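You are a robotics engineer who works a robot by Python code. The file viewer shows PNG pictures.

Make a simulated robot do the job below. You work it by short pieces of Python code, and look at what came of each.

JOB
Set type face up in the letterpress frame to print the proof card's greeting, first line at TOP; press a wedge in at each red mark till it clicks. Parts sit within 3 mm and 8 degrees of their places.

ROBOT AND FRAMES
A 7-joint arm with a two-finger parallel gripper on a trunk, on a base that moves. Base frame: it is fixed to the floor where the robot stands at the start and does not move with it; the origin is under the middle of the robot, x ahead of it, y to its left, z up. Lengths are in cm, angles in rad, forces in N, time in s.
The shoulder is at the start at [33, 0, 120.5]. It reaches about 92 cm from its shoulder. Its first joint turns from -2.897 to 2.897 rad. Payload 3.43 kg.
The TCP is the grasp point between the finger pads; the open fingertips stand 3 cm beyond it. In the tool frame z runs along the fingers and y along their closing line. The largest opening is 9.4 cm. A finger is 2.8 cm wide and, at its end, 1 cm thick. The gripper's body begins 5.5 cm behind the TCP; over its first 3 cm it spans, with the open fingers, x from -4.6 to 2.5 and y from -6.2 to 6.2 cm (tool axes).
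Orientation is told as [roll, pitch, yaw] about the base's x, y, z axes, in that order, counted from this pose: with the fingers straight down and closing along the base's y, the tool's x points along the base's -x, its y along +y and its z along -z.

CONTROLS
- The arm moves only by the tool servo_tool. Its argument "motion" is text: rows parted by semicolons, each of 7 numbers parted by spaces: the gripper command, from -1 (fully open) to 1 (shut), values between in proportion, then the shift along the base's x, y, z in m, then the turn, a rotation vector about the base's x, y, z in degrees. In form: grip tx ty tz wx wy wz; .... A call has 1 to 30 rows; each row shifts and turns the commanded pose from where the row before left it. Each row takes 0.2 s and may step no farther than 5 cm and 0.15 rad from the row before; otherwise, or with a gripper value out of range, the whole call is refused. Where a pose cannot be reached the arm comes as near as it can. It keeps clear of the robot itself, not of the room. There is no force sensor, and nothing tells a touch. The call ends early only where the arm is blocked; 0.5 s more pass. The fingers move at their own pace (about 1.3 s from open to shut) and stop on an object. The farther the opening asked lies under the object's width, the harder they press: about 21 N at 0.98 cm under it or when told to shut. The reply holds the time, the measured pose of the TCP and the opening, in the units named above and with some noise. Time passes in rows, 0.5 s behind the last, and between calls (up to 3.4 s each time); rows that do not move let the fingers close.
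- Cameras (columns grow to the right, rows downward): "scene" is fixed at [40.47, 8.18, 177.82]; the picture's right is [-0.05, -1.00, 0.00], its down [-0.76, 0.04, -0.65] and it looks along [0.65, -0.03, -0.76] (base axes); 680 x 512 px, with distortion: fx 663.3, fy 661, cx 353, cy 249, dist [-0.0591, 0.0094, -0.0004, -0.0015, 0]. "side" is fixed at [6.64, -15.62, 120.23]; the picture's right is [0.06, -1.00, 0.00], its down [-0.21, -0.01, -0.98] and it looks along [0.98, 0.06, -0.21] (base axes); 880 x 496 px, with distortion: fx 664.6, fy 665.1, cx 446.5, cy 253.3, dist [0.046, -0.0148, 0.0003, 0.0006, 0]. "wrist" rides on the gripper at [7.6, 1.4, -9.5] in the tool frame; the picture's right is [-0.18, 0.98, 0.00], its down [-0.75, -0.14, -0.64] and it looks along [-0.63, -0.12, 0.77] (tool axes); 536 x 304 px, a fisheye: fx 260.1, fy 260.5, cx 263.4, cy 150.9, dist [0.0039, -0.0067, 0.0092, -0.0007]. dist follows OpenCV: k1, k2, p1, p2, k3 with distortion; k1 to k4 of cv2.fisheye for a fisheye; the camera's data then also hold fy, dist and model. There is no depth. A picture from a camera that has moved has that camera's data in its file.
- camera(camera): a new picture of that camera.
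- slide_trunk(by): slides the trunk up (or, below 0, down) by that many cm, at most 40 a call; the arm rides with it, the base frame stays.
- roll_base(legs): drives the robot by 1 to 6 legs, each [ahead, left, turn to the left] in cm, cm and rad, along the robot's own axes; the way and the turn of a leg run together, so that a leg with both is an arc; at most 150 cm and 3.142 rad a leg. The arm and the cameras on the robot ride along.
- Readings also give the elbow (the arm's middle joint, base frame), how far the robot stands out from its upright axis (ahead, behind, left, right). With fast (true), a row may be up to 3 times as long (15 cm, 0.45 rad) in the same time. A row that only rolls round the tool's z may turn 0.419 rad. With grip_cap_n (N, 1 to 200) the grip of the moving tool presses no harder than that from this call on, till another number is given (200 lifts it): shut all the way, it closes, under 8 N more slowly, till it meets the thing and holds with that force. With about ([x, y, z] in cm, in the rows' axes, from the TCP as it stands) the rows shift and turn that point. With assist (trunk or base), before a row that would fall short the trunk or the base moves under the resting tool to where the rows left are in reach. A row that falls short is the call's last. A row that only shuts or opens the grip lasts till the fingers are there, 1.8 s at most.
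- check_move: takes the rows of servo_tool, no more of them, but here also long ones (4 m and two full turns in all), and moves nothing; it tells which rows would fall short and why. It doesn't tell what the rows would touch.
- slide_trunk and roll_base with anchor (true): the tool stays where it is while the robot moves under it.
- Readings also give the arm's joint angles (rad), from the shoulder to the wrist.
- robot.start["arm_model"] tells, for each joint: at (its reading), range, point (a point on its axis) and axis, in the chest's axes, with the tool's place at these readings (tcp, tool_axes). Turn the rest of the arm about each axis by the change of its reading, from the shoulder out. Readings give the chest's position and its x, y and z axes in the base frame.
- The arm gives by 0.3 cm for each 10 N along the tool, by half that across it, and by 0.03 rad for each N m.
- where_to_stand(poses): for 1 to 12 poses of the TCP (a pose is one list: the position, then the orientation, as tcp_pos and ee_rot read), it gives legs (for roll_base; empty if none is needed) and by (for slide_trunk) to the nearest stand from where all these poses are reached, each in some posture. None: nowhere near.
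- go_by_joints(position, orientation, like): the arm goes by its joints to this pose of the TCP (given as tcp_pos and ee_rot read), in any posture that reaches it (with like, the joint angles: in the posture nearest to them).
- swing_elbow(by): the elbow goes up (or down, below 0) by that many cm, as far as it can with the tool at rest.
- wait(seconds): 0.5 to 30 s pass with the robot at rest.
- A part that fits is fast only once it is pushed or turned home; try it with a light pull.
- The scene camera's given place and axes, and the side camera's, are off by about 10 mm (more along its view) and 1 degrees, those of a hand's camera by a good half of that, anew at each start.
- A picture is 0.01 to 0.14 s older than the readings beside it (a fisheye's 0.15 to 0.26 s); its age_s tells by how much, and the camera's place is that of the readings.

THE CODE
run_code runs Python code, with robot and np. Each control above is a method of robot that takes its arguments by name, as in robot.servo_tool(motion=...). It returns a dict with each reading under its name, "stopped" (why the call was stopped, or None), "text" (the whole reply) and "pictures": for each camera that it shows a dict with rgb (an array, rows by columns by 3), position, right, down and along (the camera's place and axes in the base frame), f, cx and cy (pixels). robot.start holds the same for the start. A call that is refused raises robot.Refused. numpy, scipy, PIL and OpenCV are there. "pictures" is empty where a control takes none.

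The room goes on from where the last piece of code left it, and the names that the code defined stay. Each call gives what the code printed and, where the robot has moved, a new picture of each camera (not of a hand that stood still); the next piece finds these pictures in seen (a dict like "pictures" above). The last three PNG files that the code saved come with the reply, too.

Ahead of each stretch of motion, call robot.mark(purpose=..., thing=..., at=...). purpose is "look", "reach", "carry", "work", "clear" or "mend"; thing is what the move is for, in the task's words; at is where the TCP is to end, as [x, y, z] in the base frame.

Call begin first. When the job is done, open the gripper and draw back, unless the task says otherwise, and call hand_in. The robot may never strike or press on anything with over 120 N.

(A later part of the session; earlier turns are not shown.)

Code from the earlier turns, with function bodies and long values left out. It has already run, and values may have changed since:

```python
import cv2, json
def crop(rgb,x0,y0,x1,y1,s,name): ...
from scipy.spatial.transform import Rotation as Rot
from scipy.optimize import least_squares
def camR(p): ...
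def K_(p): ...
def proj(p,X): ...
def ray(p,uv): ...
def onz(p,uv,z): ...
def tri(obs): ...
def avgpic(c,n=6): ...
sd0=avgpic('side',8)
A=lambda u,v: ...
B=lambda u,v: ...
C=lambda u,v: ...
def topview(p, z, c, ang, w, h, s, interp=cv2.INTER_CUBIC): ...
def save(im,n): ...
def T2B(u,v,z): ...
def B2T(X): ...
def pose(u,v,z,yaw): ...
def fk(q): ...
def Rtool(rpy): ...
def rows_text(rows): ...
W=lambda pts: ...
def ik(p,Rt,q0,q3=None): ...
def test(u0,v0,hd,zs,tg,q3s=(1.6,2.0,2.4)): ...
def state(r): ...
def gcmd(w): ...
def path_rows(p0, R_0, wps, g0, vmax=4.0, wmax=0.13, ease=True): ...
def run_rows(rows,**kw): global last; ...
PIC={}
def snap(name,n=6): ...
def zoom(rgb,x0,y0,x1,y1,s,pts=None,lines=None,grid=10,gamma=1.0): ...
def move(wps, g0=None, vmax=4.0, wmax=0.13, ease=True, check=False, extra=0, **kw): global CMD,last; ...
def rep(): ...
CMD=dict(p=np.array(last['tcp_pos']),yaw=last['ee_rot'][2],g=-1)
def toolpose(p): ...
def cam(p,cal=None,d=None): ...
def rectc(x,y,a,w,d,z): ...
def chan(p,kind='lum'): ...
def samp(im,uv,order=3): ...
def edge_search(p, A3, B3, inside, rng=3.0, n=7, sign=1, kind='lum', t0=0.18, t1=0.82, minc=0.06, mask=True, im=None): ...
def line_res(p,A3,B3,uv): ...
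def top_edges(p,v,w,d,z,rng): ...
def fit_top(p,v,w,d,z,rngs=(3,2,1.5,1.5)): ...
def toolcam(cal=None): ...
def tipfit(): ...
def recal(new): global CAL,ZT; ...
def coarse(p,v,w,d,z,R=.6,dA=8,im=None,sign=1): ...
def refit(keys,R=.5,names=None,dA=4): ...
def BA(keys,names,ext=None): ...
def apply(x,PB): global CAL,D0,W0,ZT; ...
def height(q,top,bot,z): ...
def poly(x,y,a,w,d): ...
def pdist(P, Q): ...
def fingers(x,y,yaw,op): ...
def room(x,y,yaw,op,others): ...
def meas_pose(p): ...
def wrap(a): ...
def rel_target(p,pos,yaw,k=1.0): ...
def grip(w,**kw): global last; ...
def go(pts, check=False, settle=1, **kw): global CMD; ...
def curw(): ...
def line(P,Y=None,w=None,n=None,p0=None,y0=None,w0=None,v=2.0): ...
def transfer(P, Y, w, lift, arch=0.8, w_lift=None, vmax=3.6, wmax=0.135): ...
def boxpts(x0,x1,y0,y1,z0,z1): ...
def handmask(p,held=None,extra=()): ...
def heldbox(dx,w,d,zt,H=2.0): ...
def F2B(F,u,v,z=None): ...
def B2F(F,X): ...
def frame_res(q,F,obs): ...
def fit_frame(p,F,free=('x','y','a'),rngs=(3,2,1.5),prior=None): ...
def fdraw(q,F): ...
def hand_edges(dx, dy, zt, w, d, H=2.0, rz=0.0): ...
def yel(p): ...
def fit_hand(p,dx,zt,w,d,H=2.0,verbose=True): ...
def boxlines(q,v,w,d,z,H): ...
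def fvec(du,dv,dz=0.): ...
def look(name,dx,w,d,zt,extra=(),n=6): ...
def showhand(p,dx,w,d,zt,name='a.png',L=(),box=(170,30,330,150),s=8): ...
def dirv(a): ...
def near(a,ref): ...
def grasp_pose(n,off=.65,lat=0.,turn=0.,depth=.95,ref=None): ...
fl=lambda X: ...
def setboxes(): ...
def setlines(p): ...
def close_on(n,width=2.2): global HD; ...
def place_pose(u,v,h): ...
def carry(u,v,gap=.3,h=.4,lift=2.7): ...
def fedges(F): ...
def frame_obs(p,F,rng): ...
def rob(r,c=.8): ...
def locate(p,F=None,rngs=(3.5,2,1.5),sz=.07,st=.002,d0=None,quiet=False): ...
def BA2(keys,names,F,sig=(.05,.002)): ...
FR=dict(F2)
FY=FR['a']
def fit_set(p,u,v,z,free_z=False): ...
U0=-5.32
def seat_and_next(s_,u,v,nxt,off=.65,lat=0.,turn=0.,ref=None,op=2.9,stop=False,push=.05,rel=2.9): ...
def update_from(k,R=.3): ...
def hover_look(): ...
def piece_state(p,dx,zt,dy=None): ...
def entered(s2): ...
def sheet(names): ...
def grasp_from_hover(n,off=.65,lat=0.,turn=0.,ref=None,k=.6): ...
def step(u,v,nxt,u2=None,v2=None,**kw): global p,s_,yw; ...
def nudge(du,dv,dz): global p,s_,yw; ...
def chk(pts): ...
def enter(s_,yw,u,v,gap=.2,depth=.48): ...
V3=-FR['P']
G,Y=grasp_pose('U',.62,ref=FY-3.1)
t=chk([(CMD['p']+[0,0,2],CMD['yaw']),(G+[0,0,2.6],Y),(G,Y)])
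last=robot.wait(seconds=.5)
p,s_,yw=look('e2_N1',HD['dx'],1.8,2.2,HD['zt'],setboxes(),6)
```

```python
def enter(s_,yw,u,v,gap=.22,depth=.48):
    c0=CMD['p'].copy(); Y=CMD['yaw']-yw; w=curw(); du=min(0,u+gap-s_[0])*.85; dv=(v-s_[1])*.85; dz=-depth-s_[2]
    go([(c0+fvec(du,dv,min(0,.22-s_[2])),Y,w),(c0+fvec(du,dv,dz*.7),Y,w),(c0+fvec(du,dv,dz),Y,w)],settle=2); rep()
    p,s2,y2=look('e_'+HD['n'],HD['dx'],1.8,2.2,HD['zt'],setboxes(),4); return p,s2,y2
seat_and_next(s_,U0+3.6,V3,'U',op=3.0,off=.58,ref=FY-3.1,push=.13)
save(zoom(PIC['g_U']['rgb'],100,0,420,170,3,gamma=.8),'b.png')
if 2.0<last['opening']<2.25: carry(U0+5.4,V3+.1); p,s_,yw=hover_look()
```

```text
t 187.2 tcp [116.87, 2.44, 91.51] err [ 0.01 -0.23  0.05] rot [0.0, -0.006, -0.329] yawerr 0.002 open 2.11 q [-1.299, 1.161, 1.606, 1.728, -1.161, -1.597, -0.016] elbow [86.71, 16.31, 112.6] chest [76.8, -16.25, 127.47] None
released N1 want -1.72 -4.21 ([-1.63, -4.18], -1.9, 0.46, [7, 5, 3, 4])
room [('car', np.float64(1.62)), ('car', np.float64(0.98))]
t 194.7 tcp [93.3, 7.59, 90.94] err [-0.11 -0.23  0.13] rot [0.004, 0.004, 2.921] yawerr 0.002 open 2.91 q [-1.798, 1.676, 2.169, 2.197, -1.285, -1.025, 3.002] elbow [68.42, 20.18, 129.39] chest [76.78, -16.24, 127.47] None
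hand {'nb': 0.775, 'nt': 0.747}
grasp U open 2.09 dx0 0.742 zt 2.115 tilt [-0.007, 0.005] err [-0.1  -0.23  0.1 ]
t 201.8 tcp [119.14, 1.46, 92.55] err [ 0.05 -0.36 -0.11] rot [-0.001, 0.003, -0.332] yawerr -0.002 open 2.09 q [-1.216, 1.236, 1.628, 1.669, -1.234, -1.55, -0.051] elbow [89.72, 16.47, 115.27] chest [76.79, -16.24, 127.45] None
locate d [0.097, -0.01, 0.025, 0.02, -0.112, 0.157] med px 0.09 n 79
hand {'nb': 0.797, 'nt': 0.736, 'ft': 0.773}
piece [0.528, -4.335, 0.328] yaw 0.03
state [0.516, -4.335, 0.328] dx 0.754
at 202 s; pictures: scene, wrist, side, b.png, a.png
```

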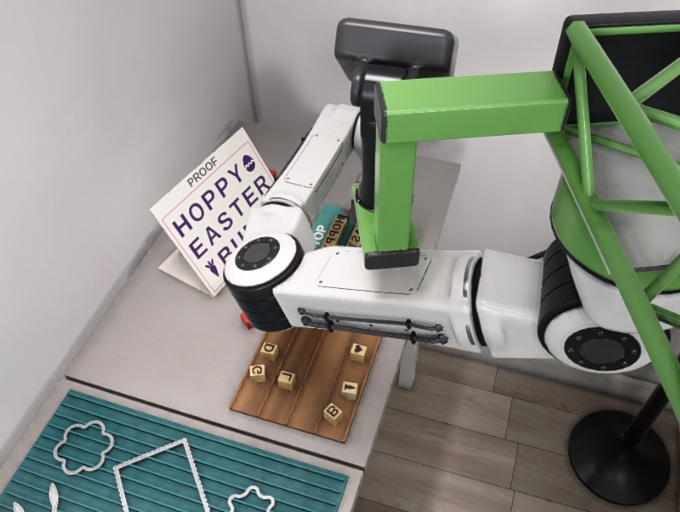

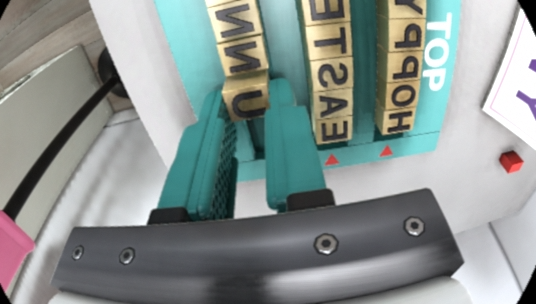

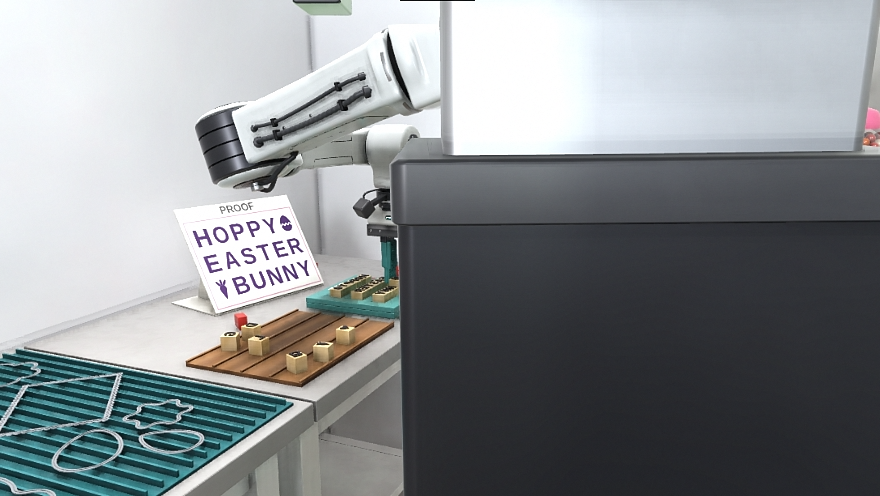

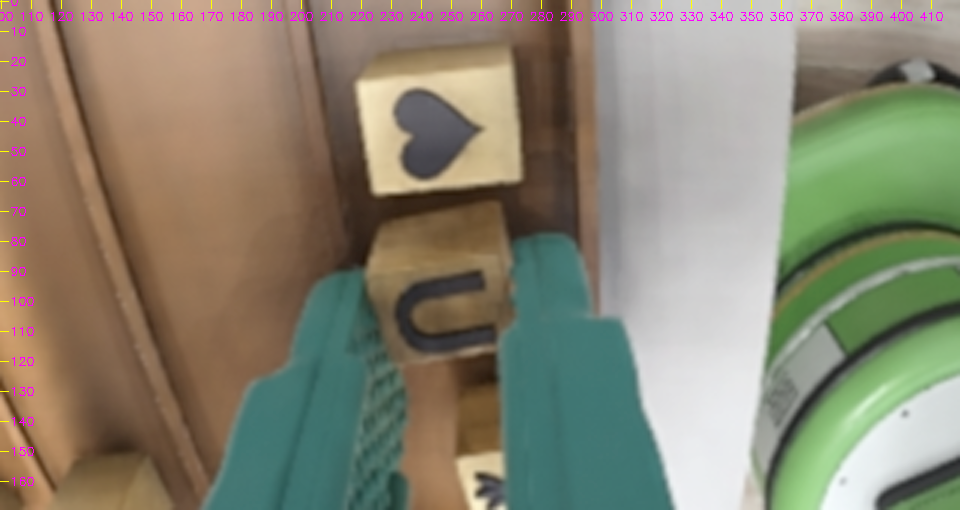

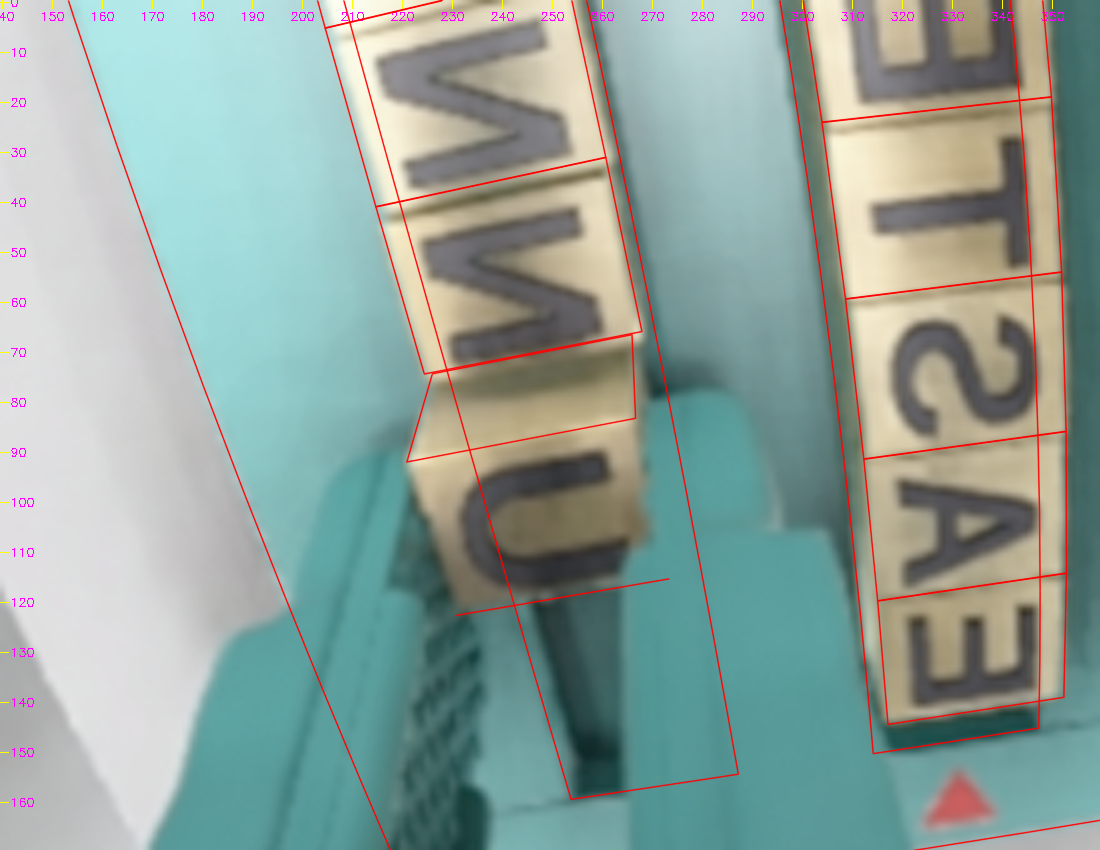

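```python
enter.__defaults__=(.3,.48)
step(U0+5.4,V3,'B',stop=True,op=3.2,off=.55,ref=FY+2.8,push=.2)
enter.__defaults__=(.24,.48)
```

```text
t 202.9 tcp [118.84, 1.77, 91.96] err [-0.17 -0.19  0.11] rot [-0.001, 0.003, -0.332] yawerr -0.002 open 2.09 q [-1.223, 1.225, 1.637, 1.663, -1.223, -1.541, -0.042] elbow [89.5, 16.92, 115.01] chest [76.79, -16.24, 127.45] None
locate d [0.162, -0.032, 0.008, 0.002, -0.091, 0.073] med px 0.08 n 80
hand {'nb': 0.884, 'nt': 0.792, 'ft': 0.766}
piece [0.354, -4.208, -0.347] yaw 0.01
entered True z err 0.11
t 203.7 tcp [118.74, 1.83, 91.69] err [ 0.17 -0.28  0.22] rot [0.0, -0.005, -0.332] yawerr -0.002 open 2.09 q [-1.234, 1.22, 1.642, 1.672, -1.215, -1.534, -0.04] elbow [89.26, 16.56, 114.79] chest [76.8, -16.26, 127.45] None
released U want 0.08 -4.21 ([0.18, -4.17], 0.3, 0.41, [7, 5, 2, 2])
room [('car', np.float64(2.38)), ('car', np.float64(3.48))]
t 210.2 tcp [85.59, 10.4, 93.62] err [-0.12 -0.2   0.21] rot [-0.003, 0.002, 2.401] yawerr 0.000 open 3.11 q [-2.398, 1.131, 1.777, 2.278, -1.103, -1.705, -2.21] elbow [52.87, 7.15, 110.86] chest [76.68, -16.28, 127.76] None
h_B ['G', 'D', 'L', 'B', 'car']
{'G': [0.1, 0.21, -0.03], 'D': [0.09, 0.2, -0.03], 'L': [0.02, 0.19, 0.0], 'B': [-0.04, 0.12, 0.01], 'car': [-0.0, 0.1, 0.0]}
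at 210 s; pictures: scene, wrist, side, a.png
```

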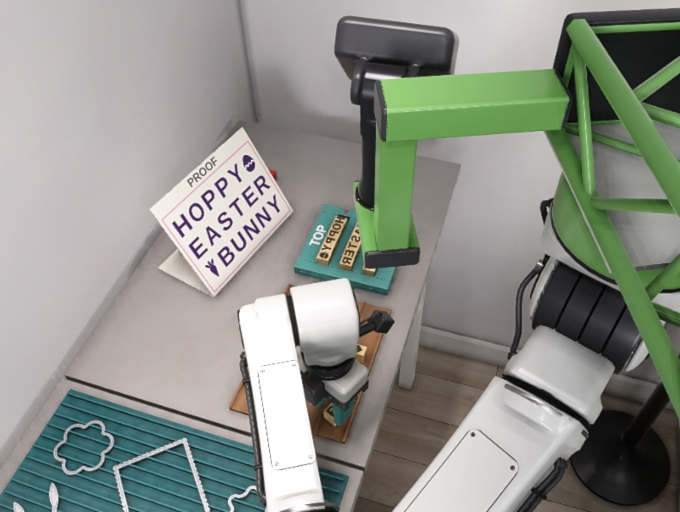

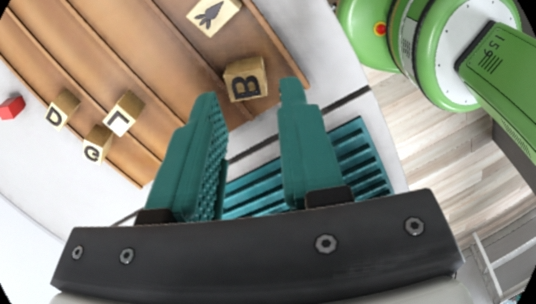

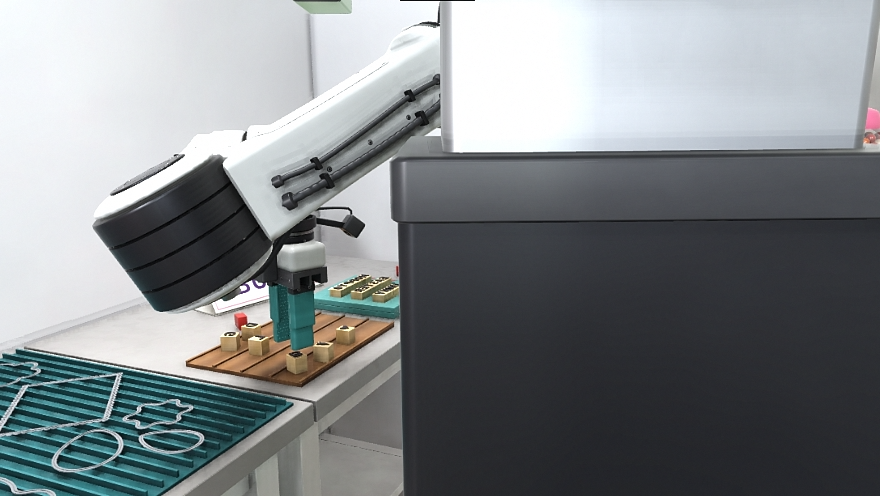

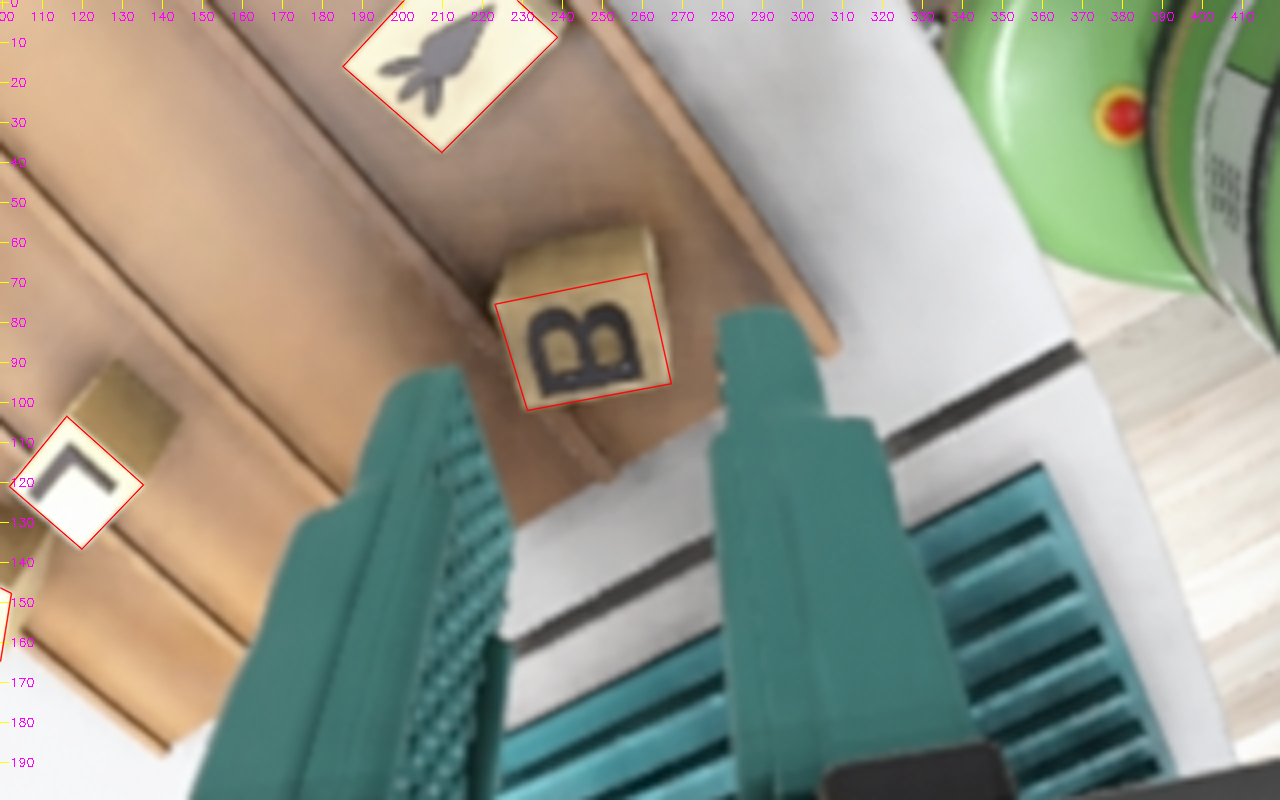

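```python
grasp_from_hover('B',off=.62,k=.9)
save(zoom(PIC['g_B']['rgb'],100,0,420,170,3,gamma=.8),'b.png')
if 2.0<last['opening']<2.25 and HD['zt']<2.3: carry(U0+7.3,V3+.15); p,s_,yw=hover_look()
```

```text
hand {'nb': 0.743, 'nt': 0.76, 'ft': 0.783}
grasp B open 2.12 dx0 0.781 zt 1.842 tilt [-0.003, 0.002] err [-0.2  -0.19 -0.09]
t 217.8 tcp [120.64, 1.28, 92.3] err [-0.3   0.04 -0.08] rot [-0.001, 0.001, -0.329] yawerr 0.001 open 2.11 q [-1.155, 1.311, 1.698, 1.607, -1.306, -1.457, -0.07] elbow [91.88, 16.64, 117.73] chest [76.72, -16.2, 127.56] None
locate d [0.082, -0.046, 0.031, 0.011, -0.14, -0.088] med px 0.15 n 85
hand {'nb': 0.785, 'nt': 0.747, 'ft': 0.821}
piece [2.226, -4.156, 0.336] yaw 0.04
state [2.224, -4.156, 0.336] dx 0.784
at 218 s; pictures: scene, wrist, side, b.png, a.png
```

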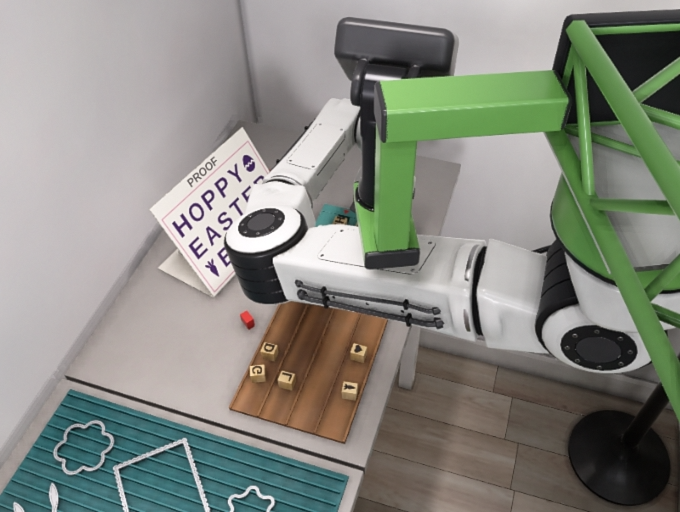

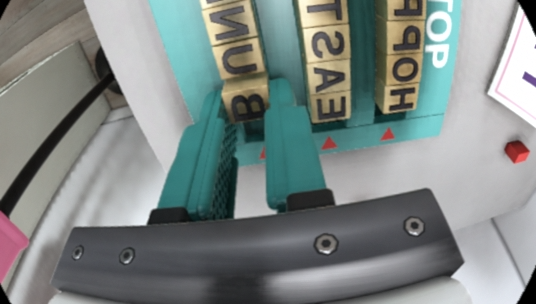

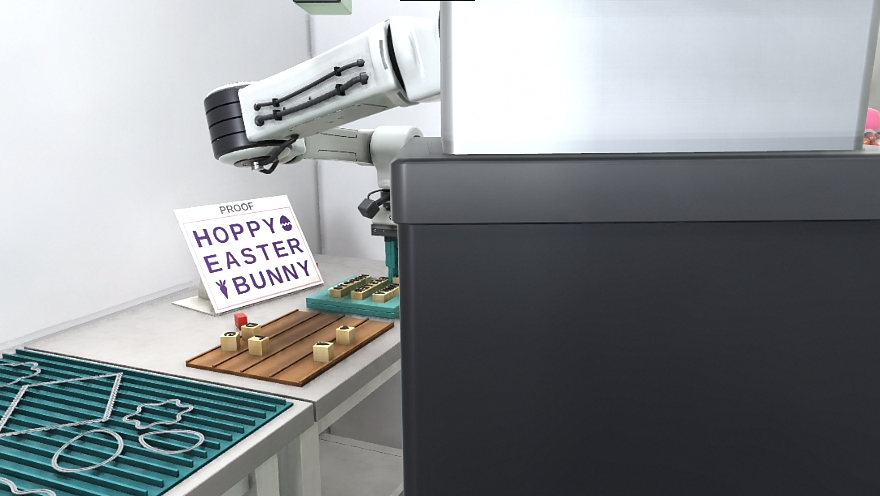

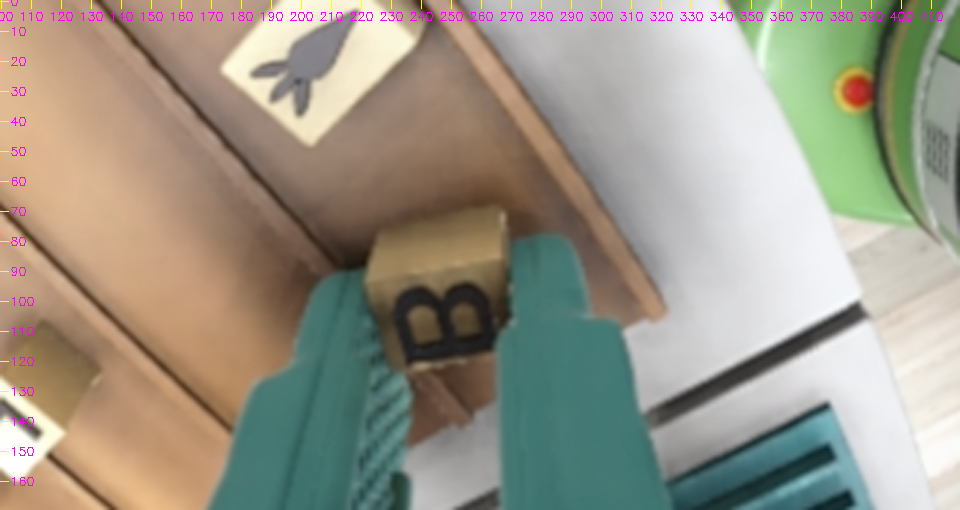

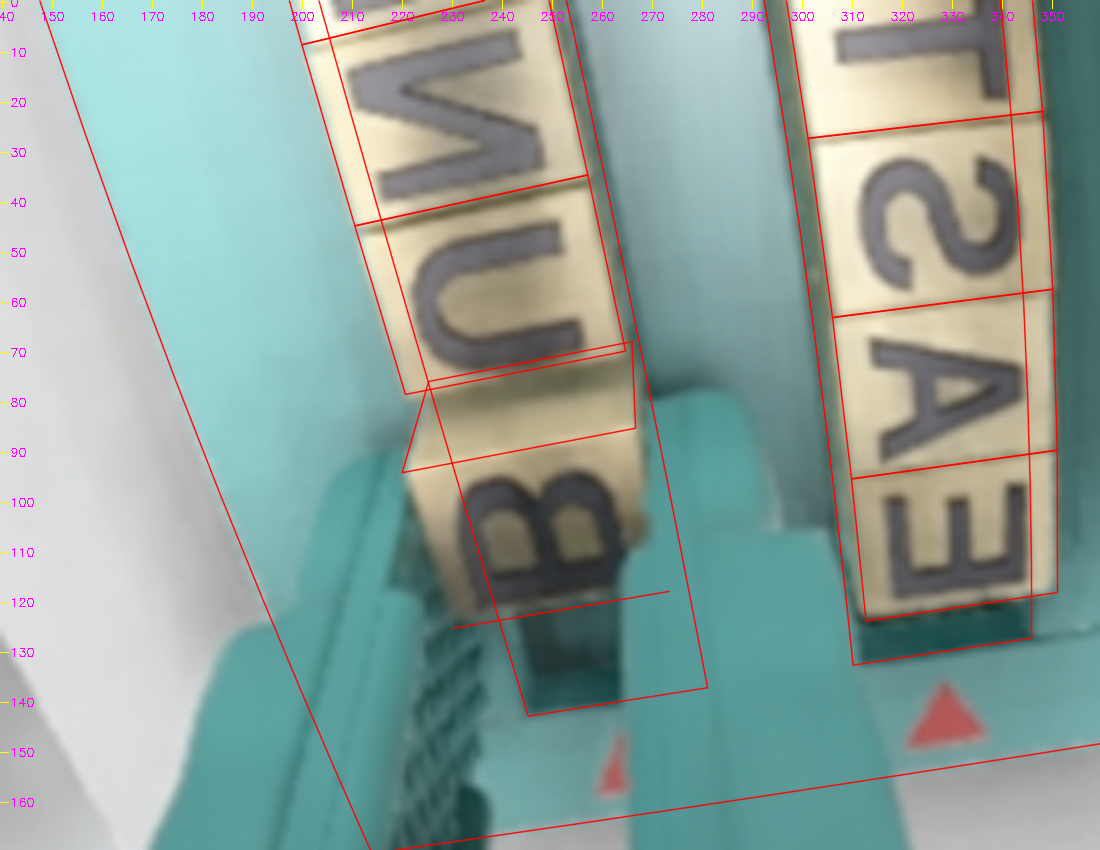

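```python
enter.__defaults__=(.3,.48)
step(U0+7.2,V3,'car',U0+9.05,V3+.12,op=3.3,off=.7,lat=.12,push=.22)
```

```text
t 218.9 tcp [120.73, 1.19, 91.62] err [-0.16 -0.02  0.05] rot [-0.003, 0.001, -0.331] yawerr -0.000 open 2.11 q [-1.155, 1.299, 1.707, 1.6, -1.295, -1.449, -0.066] elbow [91.91, 16.24, 117.06] chest [76.72, -16.19, 127.56] None
locate d [0.128, -0.096, 0.084, 0.073, -0.118, 0.069] med px 0.11 n 74
hand {'nt': 0.832, 'ft': 0.816}
piece [2.197, -4.211, -0.383] yaw 0.05
entered True z err 0.05
t 219.6 tcp [120.47, 1.21, 91.32] err [ 0.09 -0.17  0.1 ] rot [0.003, -0.003, -0.332] yawerr -0.001 open 2.11 q [-1.168, 1.295, 1.712, 1.616, -1.283, -1.443, -0.07] elbow [91.39, 16.69, 117.13] chest [76.73, -16.19, 127.56] None
released B want 1.88 -4.21 ([1.93, -4.17], 0.1, 0.46, [7, 6, 1, 5])
room [('heart', np.float64(3.72)), ('heart', np.float64(4.12))]
t 224.5 tcp [90.4, 7.54, 90.84] err [-0.29 -0.17  0.03] rot [-0.002, -0.003, -0.182] yawerr 0.001 open 3.31 q [-2.068, 1.41, 1.997, 2.248, -1.173, -1.349, 0.009] elbow [59.89, 16.12, 120.1] chest [76.79, -16.25, 127.5] None
hand {'nb': 0.49, 'nt': 0.431, 'ft': 0.486}
grasp car open 2.14 dx0 0.526 zt 2.008 tilt [-0.002, -0.003] err [-0.28 -0.16  0.  ]
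t 229.0 tcp [122.26, 0.74, 92.52] err [-0.08  0.01 -0.03] rot [0.004, 0.0, -0.326] yawerr 0.004 open 2.13 q [-1.115, 1.314, 1.688, 1.567, -1.309, -1.457, -0.072] elbow [93.2, 15.8, 117.82] chest [76.72, -16.19, 127.58] None
locate d [0.022, -0.031, 0.009, -0.013, -0.103, 0.136] med px 0.13 n 79
hand {'nb': 0.497, 'nt': 0.415, 'ft': 0.496}
piece [3.963, -4.139, 0.317] yaw 0.32
state [4.034, -4.138, 0.318] dx 0.456
at 229 s; pictures: scene, wrist, side, b.png, a.png
```

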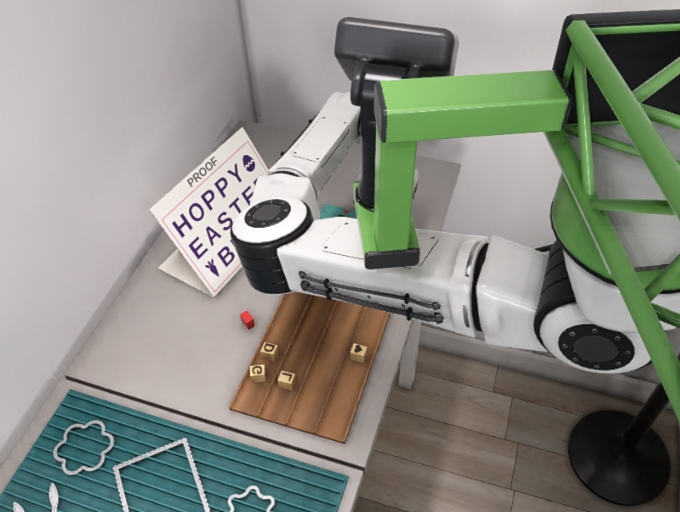

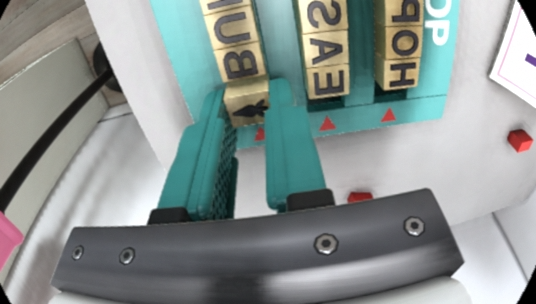

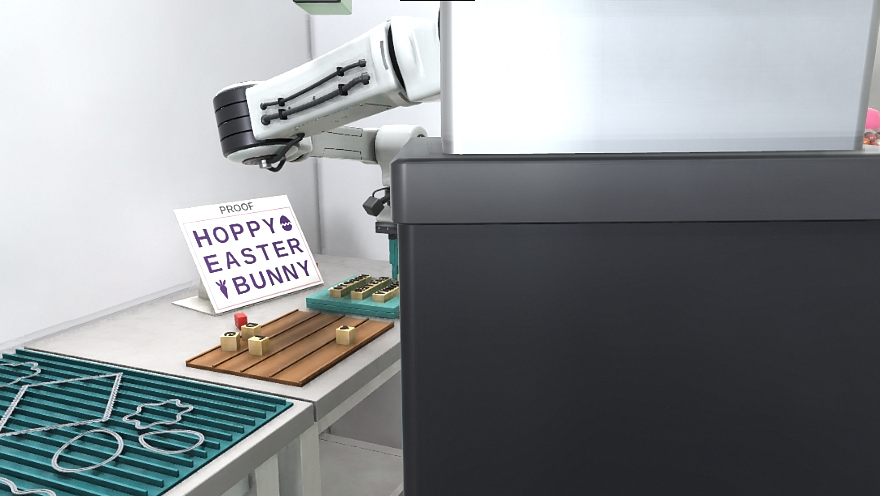

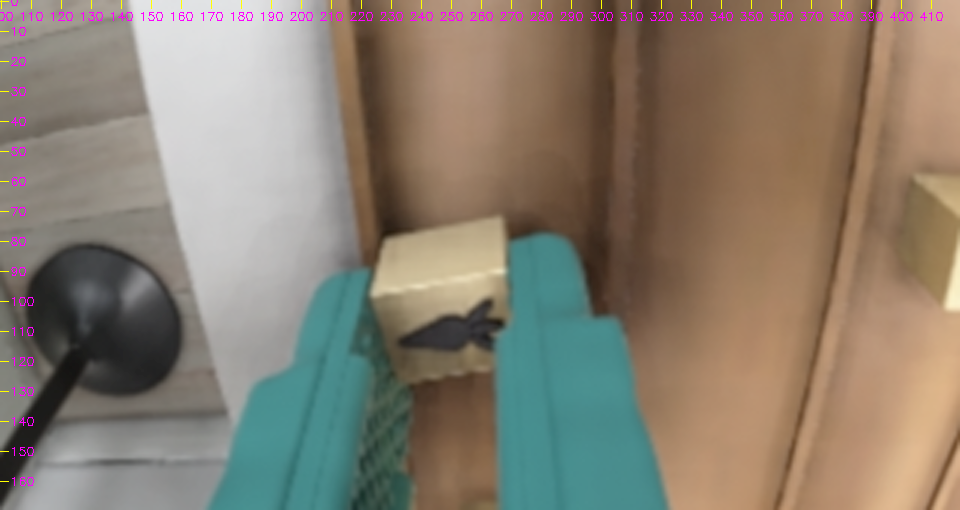

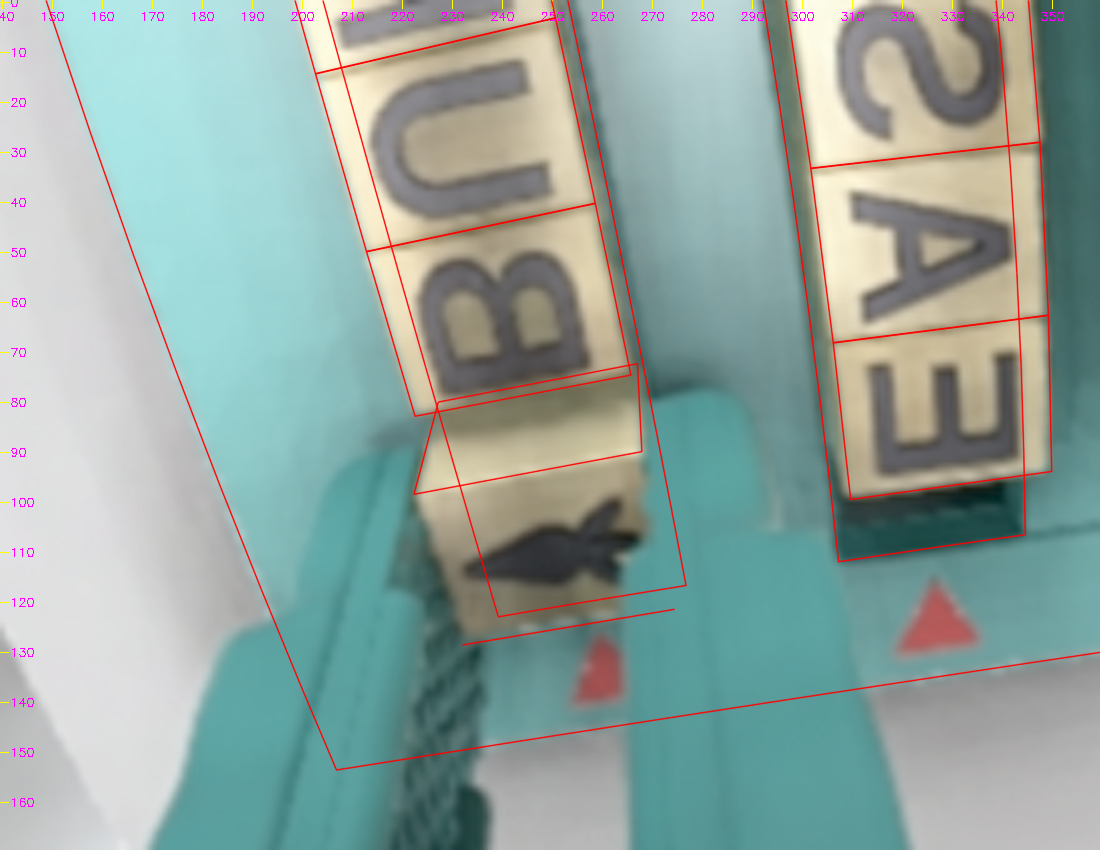

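```python
def redmask(p):
    f=p['rgb'].astype(float); return (f[...,0]-np.maximum(f[...,1],f[...,2])*1.0)/(f[...,0]+20)
def crop_at(p,X,h=32,s=6,L=None,gamma=.6):
    c=proj(p,X)[0]; x0=int(np.clip(c[0]-h,0,p['rgb'].shape[1]-2*h)); y0=int(np.clip(c[1]-h,0,p['rgb'].shape[0]-2*h))
    return zoom(p['rgb'],x0,y0,x0+2*h,y0+2*h,s,None,L,gamma=gamma)
def cm(k): return cam(PIC[k],None,PIC[k].get('d'))
Wa,_=tri([(cm('g_E2'),np.array([352,42])),(cm('g_N2'),np.array([363,165]))]); print(Wa,_)
Wb,_=tri([(cm('p_egg0'),np.array([28,138])),(cm('p_car'),np.array([360,200]))]); print(Wb,_)
Wc,_=tri([(cm('p_H'),np.array([468,150])),(cm('p_T'),np.array([483,180])),(cm('p_car'),np.array([521,141])),(cm('p_N1'),np.array([506,177]))]); print(Wc,_)
r1=[crop_at(cm(k),Wa,36,5) for k in('g_E1','g_E2','g_N2','h_R')]
r2=[crop_at(cm(k),Wc,18,10) for k in('p_H','p_O','p_E2','p_car')]
r3=[crop_at(cm('p_egg0'),Wb,22.5,8),crop_at(cm('p_egg2'),Wb,22.5,8),zoom(sd0['rgb'],390,259,414,283,15,gamma=.6),zoom(sd0['rgb'],229,309,253,333,15,gamma=.6)] if False else [crop_at(cm('p_egg0'),Wb,20,9),crop_at(cm('p_egg2'),Wb,20,9),zoom(sd0['rgb'],390,259,414,283,15,gamma=.6),zoom(sd0['rgb'],229,309,253,333,15,gamma=.6)]
save(np.vstack([np.hstack(r) for r in(r1,r2,r3)]),'a.png'); _=robot.camera(camera='wrist')
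```

```text
[104.01  24.54  87.52] [array([-0.5, -0.5]), array([-0.3,  0.4])]
[130.11   3.92  91.68] [array([-0.4, -1. ]), array([1.2, 0. ])]
[139.1   22.8   87.35] [array([ 0.8, -0.9]), array([-0.2,  0.5]), array([-0. , -0.2]), array([-0.4,  0.4])]
at 229 s; pictures: a.png
```

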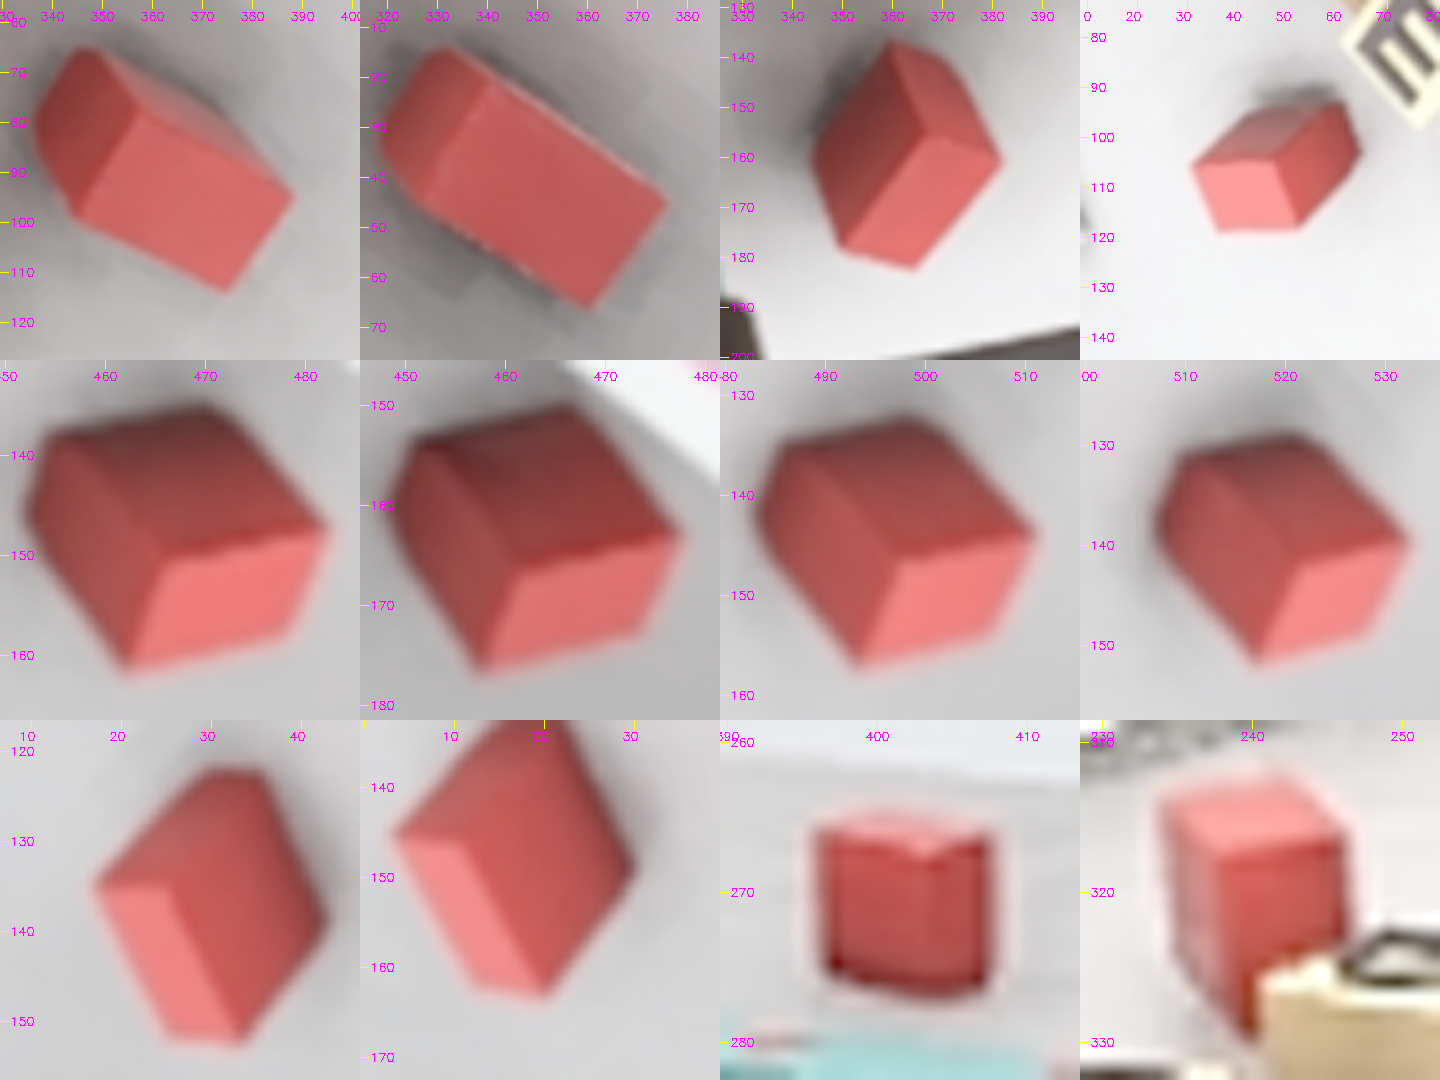

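```python
from scipy.spatial import ConvexHull
from skimage import measure
```

```text
Traceback (most recent call last):
  File "code66", line 3, in <module>
    from skimage import measure
ModuleNotFoundError: No module named 'skimage'
at 229 s; pictures: none, as the robot has not moved
```

```python
from scipy.spatial import ConvexHull
def red_outline(p,X,h=45):
    c=proj(p,X)[0]; x0=int(max(c[0]-h,0));y0=int(max(c[1]-h,0)); f=p['rgb'][y0:int(c[1]+h),x0:int(c[0]+h)].astype(np.float32)
    if f.size==0: return np.zeros((0,2))
    r=(f[...,0]-(f[...,1]+f[...,2])/2); s=4
    r=cv2.resize(r,None,fx=s,fy=s,interpolation=cv2.INTER_CUBIC); g=cv2.resize(f[...,1]/(f[...,0]+5),None,fx=s,fy=s,interpolation=cv2.INTER_CUBIC)
    core=((g<.55)&(r>35)).astype(np.uint8); n,lab,st,ce=cv2.connectedComponentsWithStats(core)
    if n<2: return np.zeros((0,2))
    j=1+np.argmin(np.linalg.norm(ce[1:]/s+[x0,y0]-c,axis=1)-np.sqrt(st[1:,4])/s); core=(lab==j).astype(np.uint8)
    loc=cv2.dilate(r*core,np.ones((13,13)))
    m=((r>.5*loc)&(cv2.dilate(core,np.ones((11,11)))>0)).astype(np.uint8)
    C=max(cv2.findContours(m,cv2.RETR_EXTERNAL,cv2.CHAIN_APPROX_NONE)[0],key=len)[:,0].astype(float)
    C=(C+.5)/s-.5+[x0,y0]; C=C[::5]
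    return C[(C[:,0]>2)&(C[:,0]<533)&(C[:,1]>2)]
def wedge_pts(v,sh,zb):
    w,d,H,ht,b1,b2=sh  # thickness, length, height, taper height, foot half widths
    L=[[sx*w/2,sy*d/2,z] for sx in(-1,1) for sy in(-1,1) for z in(H,ht)]+[[x,sy*d/2,0] for x in(-b1,b2) for sy in(-1,1)]
    return Rot.from_euler('z',v[2]).apply(L)+[v[0],v[1],zb]
def hull_res(uv,C):
    e=ConvexHull(uv).equations; return (C@e[:,:2].T+e[:,2]).max(1)
def hull_line(uv): h=ConvexHull(uv).vertices; return uv[np.r_[h,h[0]]]
Wb=onz(cm('p_egg0'),(28,138),87.4)[0]
views={'a':['g_E1','g_E2','g_N2','h_R','h_E2','g_egg2','p_egg0'],'b':['p_egg0','p_egg1','p_egg2'],'c':['p_H','p_O','p_E2','p_car','p_T','p_N1']}
WP={'a':Wa,'b':Wb,'c':Wc}; WO={(n,k):red_outline(cm(k),WP[n]) for n in views for k in views[n]}
top=onz(cm('g_E2'),[(340.5,21.5),(375.5,45),(360,66),(326,44)],88.4); print(top, np.linalg.norm(top-np.roll(top,1,0),axis=1))
ang=lambda a,b:np.arctan2(*(b-a)[1::-1])
WG={'a':np.r_[top.mean(0)[:2],ang(top[1],top[2])]}
top=onz(cm('p_H'),[(466,150),(482.5,147),(478.5,157.5),(462,162)],88.4); print(top, np.linalg.norm(top-np.roll(top,1,0),axis=1))
WG['c']=np.r_[top.mean(0)[:2],ang(top[1],top[2])]
top=onz(cm('p_egg0'),[(17,135),(25,135),(33.5,153),(25,152)],88.4); print(top, np.linalg.norm(top-np.roll(top,1,0),axis=1))
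WG['b']=np.r_[top.mean(0)[:2],ang(top[0],top[1])]
print(WG)
CM={k:cm(k) for n,k in WO}
ks=list(WO)
def f(x):
    r=[]
    for i,(n,k) in enumerate(ks):
        j='abc'.index(n); o=x[16+2*i:18+2*i]
        r.append(rob(hull_res(proj(CM[k],wedge_pts(x[7+3*j:10+3*j],x[:6],x[6]))+o,WO[n,k])/.6)); r.append(o/1.0)
    return np.concatenate(r)
x0=np.r_[1.25,2.1,2.1,.6,.4,.4,86.3,WG['a'],WG['b'],WG['c'],np.zeros(2*len(ks))]
s=least_squares(f,x0,max_nfev=30); xw=s.x; print(xw[:7],xw[7:16].reshape(3,3),np.sqrt(np.mean(s.fun**2)),xw[16:])
SH=xw[:6];ZB=xw[6];WG={n:xw[7+3*j:10+3*j].copy() for j,n in enumerate('abc')}
T_=[crop_at(CM[k],np.r_[WG[n][:2],87.3],h,360//(2*h),[hull_line(proj(CM[k],wedge_pts(WG[n],SH,ZB))+xw[16+2*ks.index((n,k)):18+2*ks.index((n,k))])]) for n,k,h in[('a','g_E1',36),('a','g_E2',36),('a','g_N2',36),('a','h_R',30),('c','p_H',18),('c','p_car',18),('b','p_egg0',20),('b','p_egg2',20)]]
save(np.vstack([np.hstack(T_[:4]),np.hstack(T_[4:])]),'a.png'); _=robot.camera(camera='wrist')
for n in WG: print(n,B2F(FR,WG[n][:2]),np.degrees(wrap(WG[n][2]-FY)))
```

```text
[[102.56  24.2   88.4 ]
 [104.24  25.43  88.4 ]
 [104.99  24.38  88.4 ]
 [103.3   23.2   88.4 ]] [1.24 2.08 1.29 2.05]
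[[137.55  21.72  88.4 ]
 [138.31  23.68  88.4 ]
 [139.52  23.31  88.4 ]
 [138.92  21.33  88.4 ]] [1.42 2.1  1.27 2.07]
[[136.94   2.36  88.4 ]
 [135.81   3.09  88.4 ]
 [137.15   4.81  88.4 ]
 [138.27   4.    88.4 ]] [2.12 1.35 2.18 1.39]
{'a': array([103.77,  24.3 ,  -0.96]), 'c': array([138.58,  22.51,  -0.3 ]), 'b': array([137.04,   3.56,   2.57])}
[ 1.34  2.12  2.13  0.39  0.42  0.48 86.18] [[103.84  24.32  -0.94]
 [137.38   3.5    2.51]
 [139.03  22.76  -0.37]] 0.46001133661476784 [ 0.3  -1.59  0.27 -0.34 -1.56 -0.5  -0.65 -1.23 -0.83 -0.37  1.52 -0.59 -1.11 -0.72  0.41 -0.32  0.61 -0.41  0.43 -0.84 -1.03 -0.59 -1.06 -1.19 -0.81 -0.63
 -0.72 -0.45 -0.06 -1.04 -0.64 -0.94]
a [-20.59  12.23] -35.13909839253261
b [17.89  3.4 ] 162.51138714235728
c [13.2  22.16] -2.441012761054785
at 229 s; pictures: a.png
```

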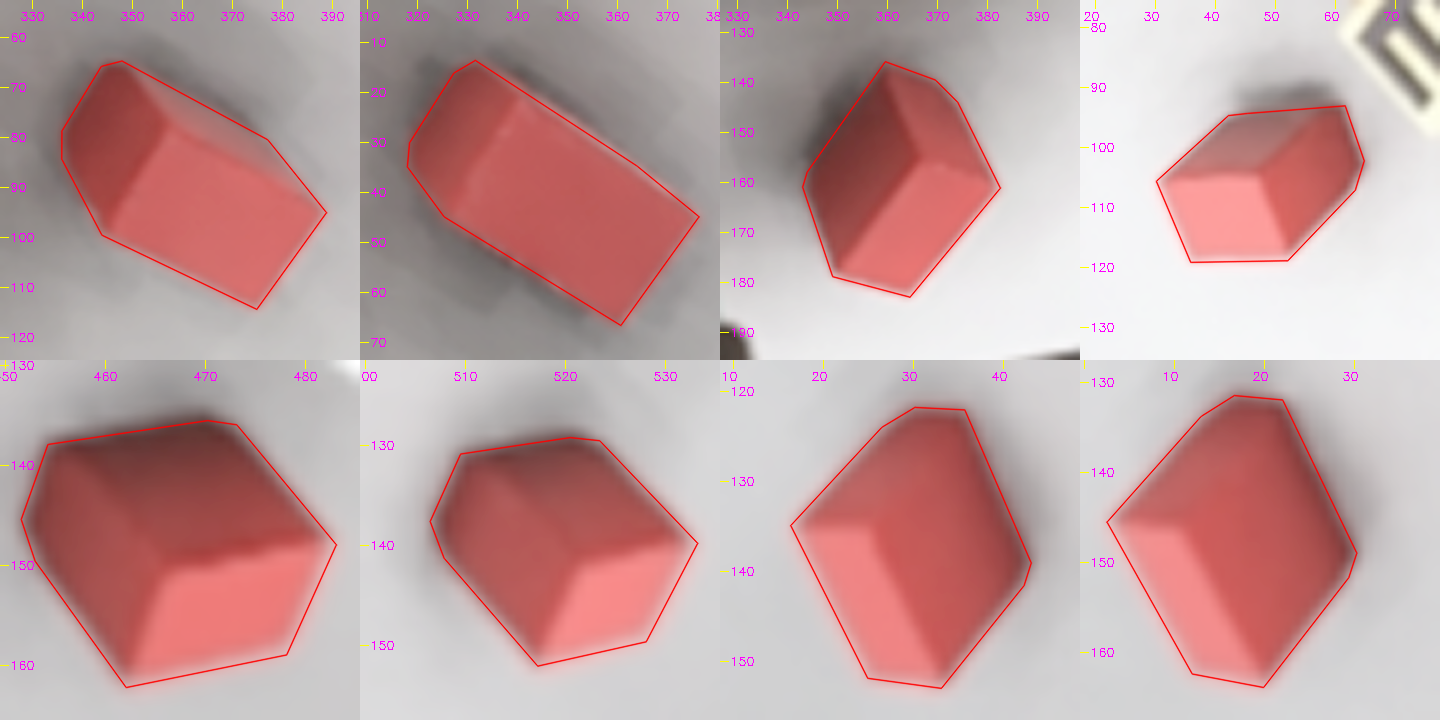

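```python
HD['dx']=.48; s_,yw=piece_state(p,HD['dx'],HD['zt'])
enter.__defaults__=(.25,.48)
ok=step(U0+9.0,V3,None,push=-.05)
if ok:
    P=F2B(FR,-8.2,V3/2+.08,FR['z']+3.4)
    robot.mark(purpose='reach',thing='lines of type (centre them in their slots)',at=fl(P))
    pts=transfer(P+[0,0,2.2],FY,3.2,2.2,arch=.4)+[(P+[0,0,a],FY,3.2) for a in(1.2,.2)]+[(P+fvec(.28,0),FY,3.2)]
    go(pts,check=True,settle=2); rep()
    p=snap('push0',6); p['mask']=handmask(p,None,setboxes()); locate(p)
    t,R=p['loc']; print('finger edge',B2F(FR,t+R@[-1.37,0,3]),(t+R@[0,0,3])[2]-FR['z'])
    save(zoom(p['rgb'],130,40,430,220,5,None,setlines(p)+fdraw(cam(p,None,p['d']),FR),gamma=.8),'a.png')
```

```text
t 230.1 tcp [122.26, 0.62, 91.69] err [-0.   -0.07 -0.06] rot [0.003, 0.0, -0.334] yawerr 0.001 open 2.13 q [-1.117, 1.304, 1.695, 1.564, -1.299, -1.449, -0.061] elbow [93.0, 15.53, 116.93] chest [76.72, -16.18, 127.58] None
locate d [-0.08, -0.033, 0.067, 0.032, -0.102, 0.097] med px 0.12 n 80
hand {'nt': 0.502, 'ft': 0.484}
piece [3.915, -4.221, -0.427] yaw -0.20
entered True z err -0.06
t 231.2 tcp [121.88, 0.74, 91.43] err [-0.21 -0.01 -0.02] rot [0.001, -0.002, -0.334] yawerr 0.001 open 2.13 q [-1.121, 1.299, 1.698, 1.566, -1.295, -1.445, -0.059] elbow [92.93, 15.76, 117.01] chest [76.72, -16.18, 127.58] None
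released car want 3.68 -4.21 ([3.73, -4.19], 0.0, 0.65, [7, 4, 2, 7])
t 235.0 tcp [110.9, 6.62, 91.5] err [-0.31 -0.1   0.06] rot [-0.004, 0.001, -0.325] yawerr 0.005 open 3.21 q [-1.466, 1.318, 1.785, 1.82, -1.272, -1.433, 0.009] elbow [81.18, 19.14, 117.55] chest [76.79, -16.08, 127.63] None
locate d [0.072, -0.009, -0.025, -0.025, 0.008, 0.311] med px 0.10 n 40
finger edge [-6.7  -2.27] 0.4002400639890311
at 235 s; pictures: scene, wrist, side, a.png
```

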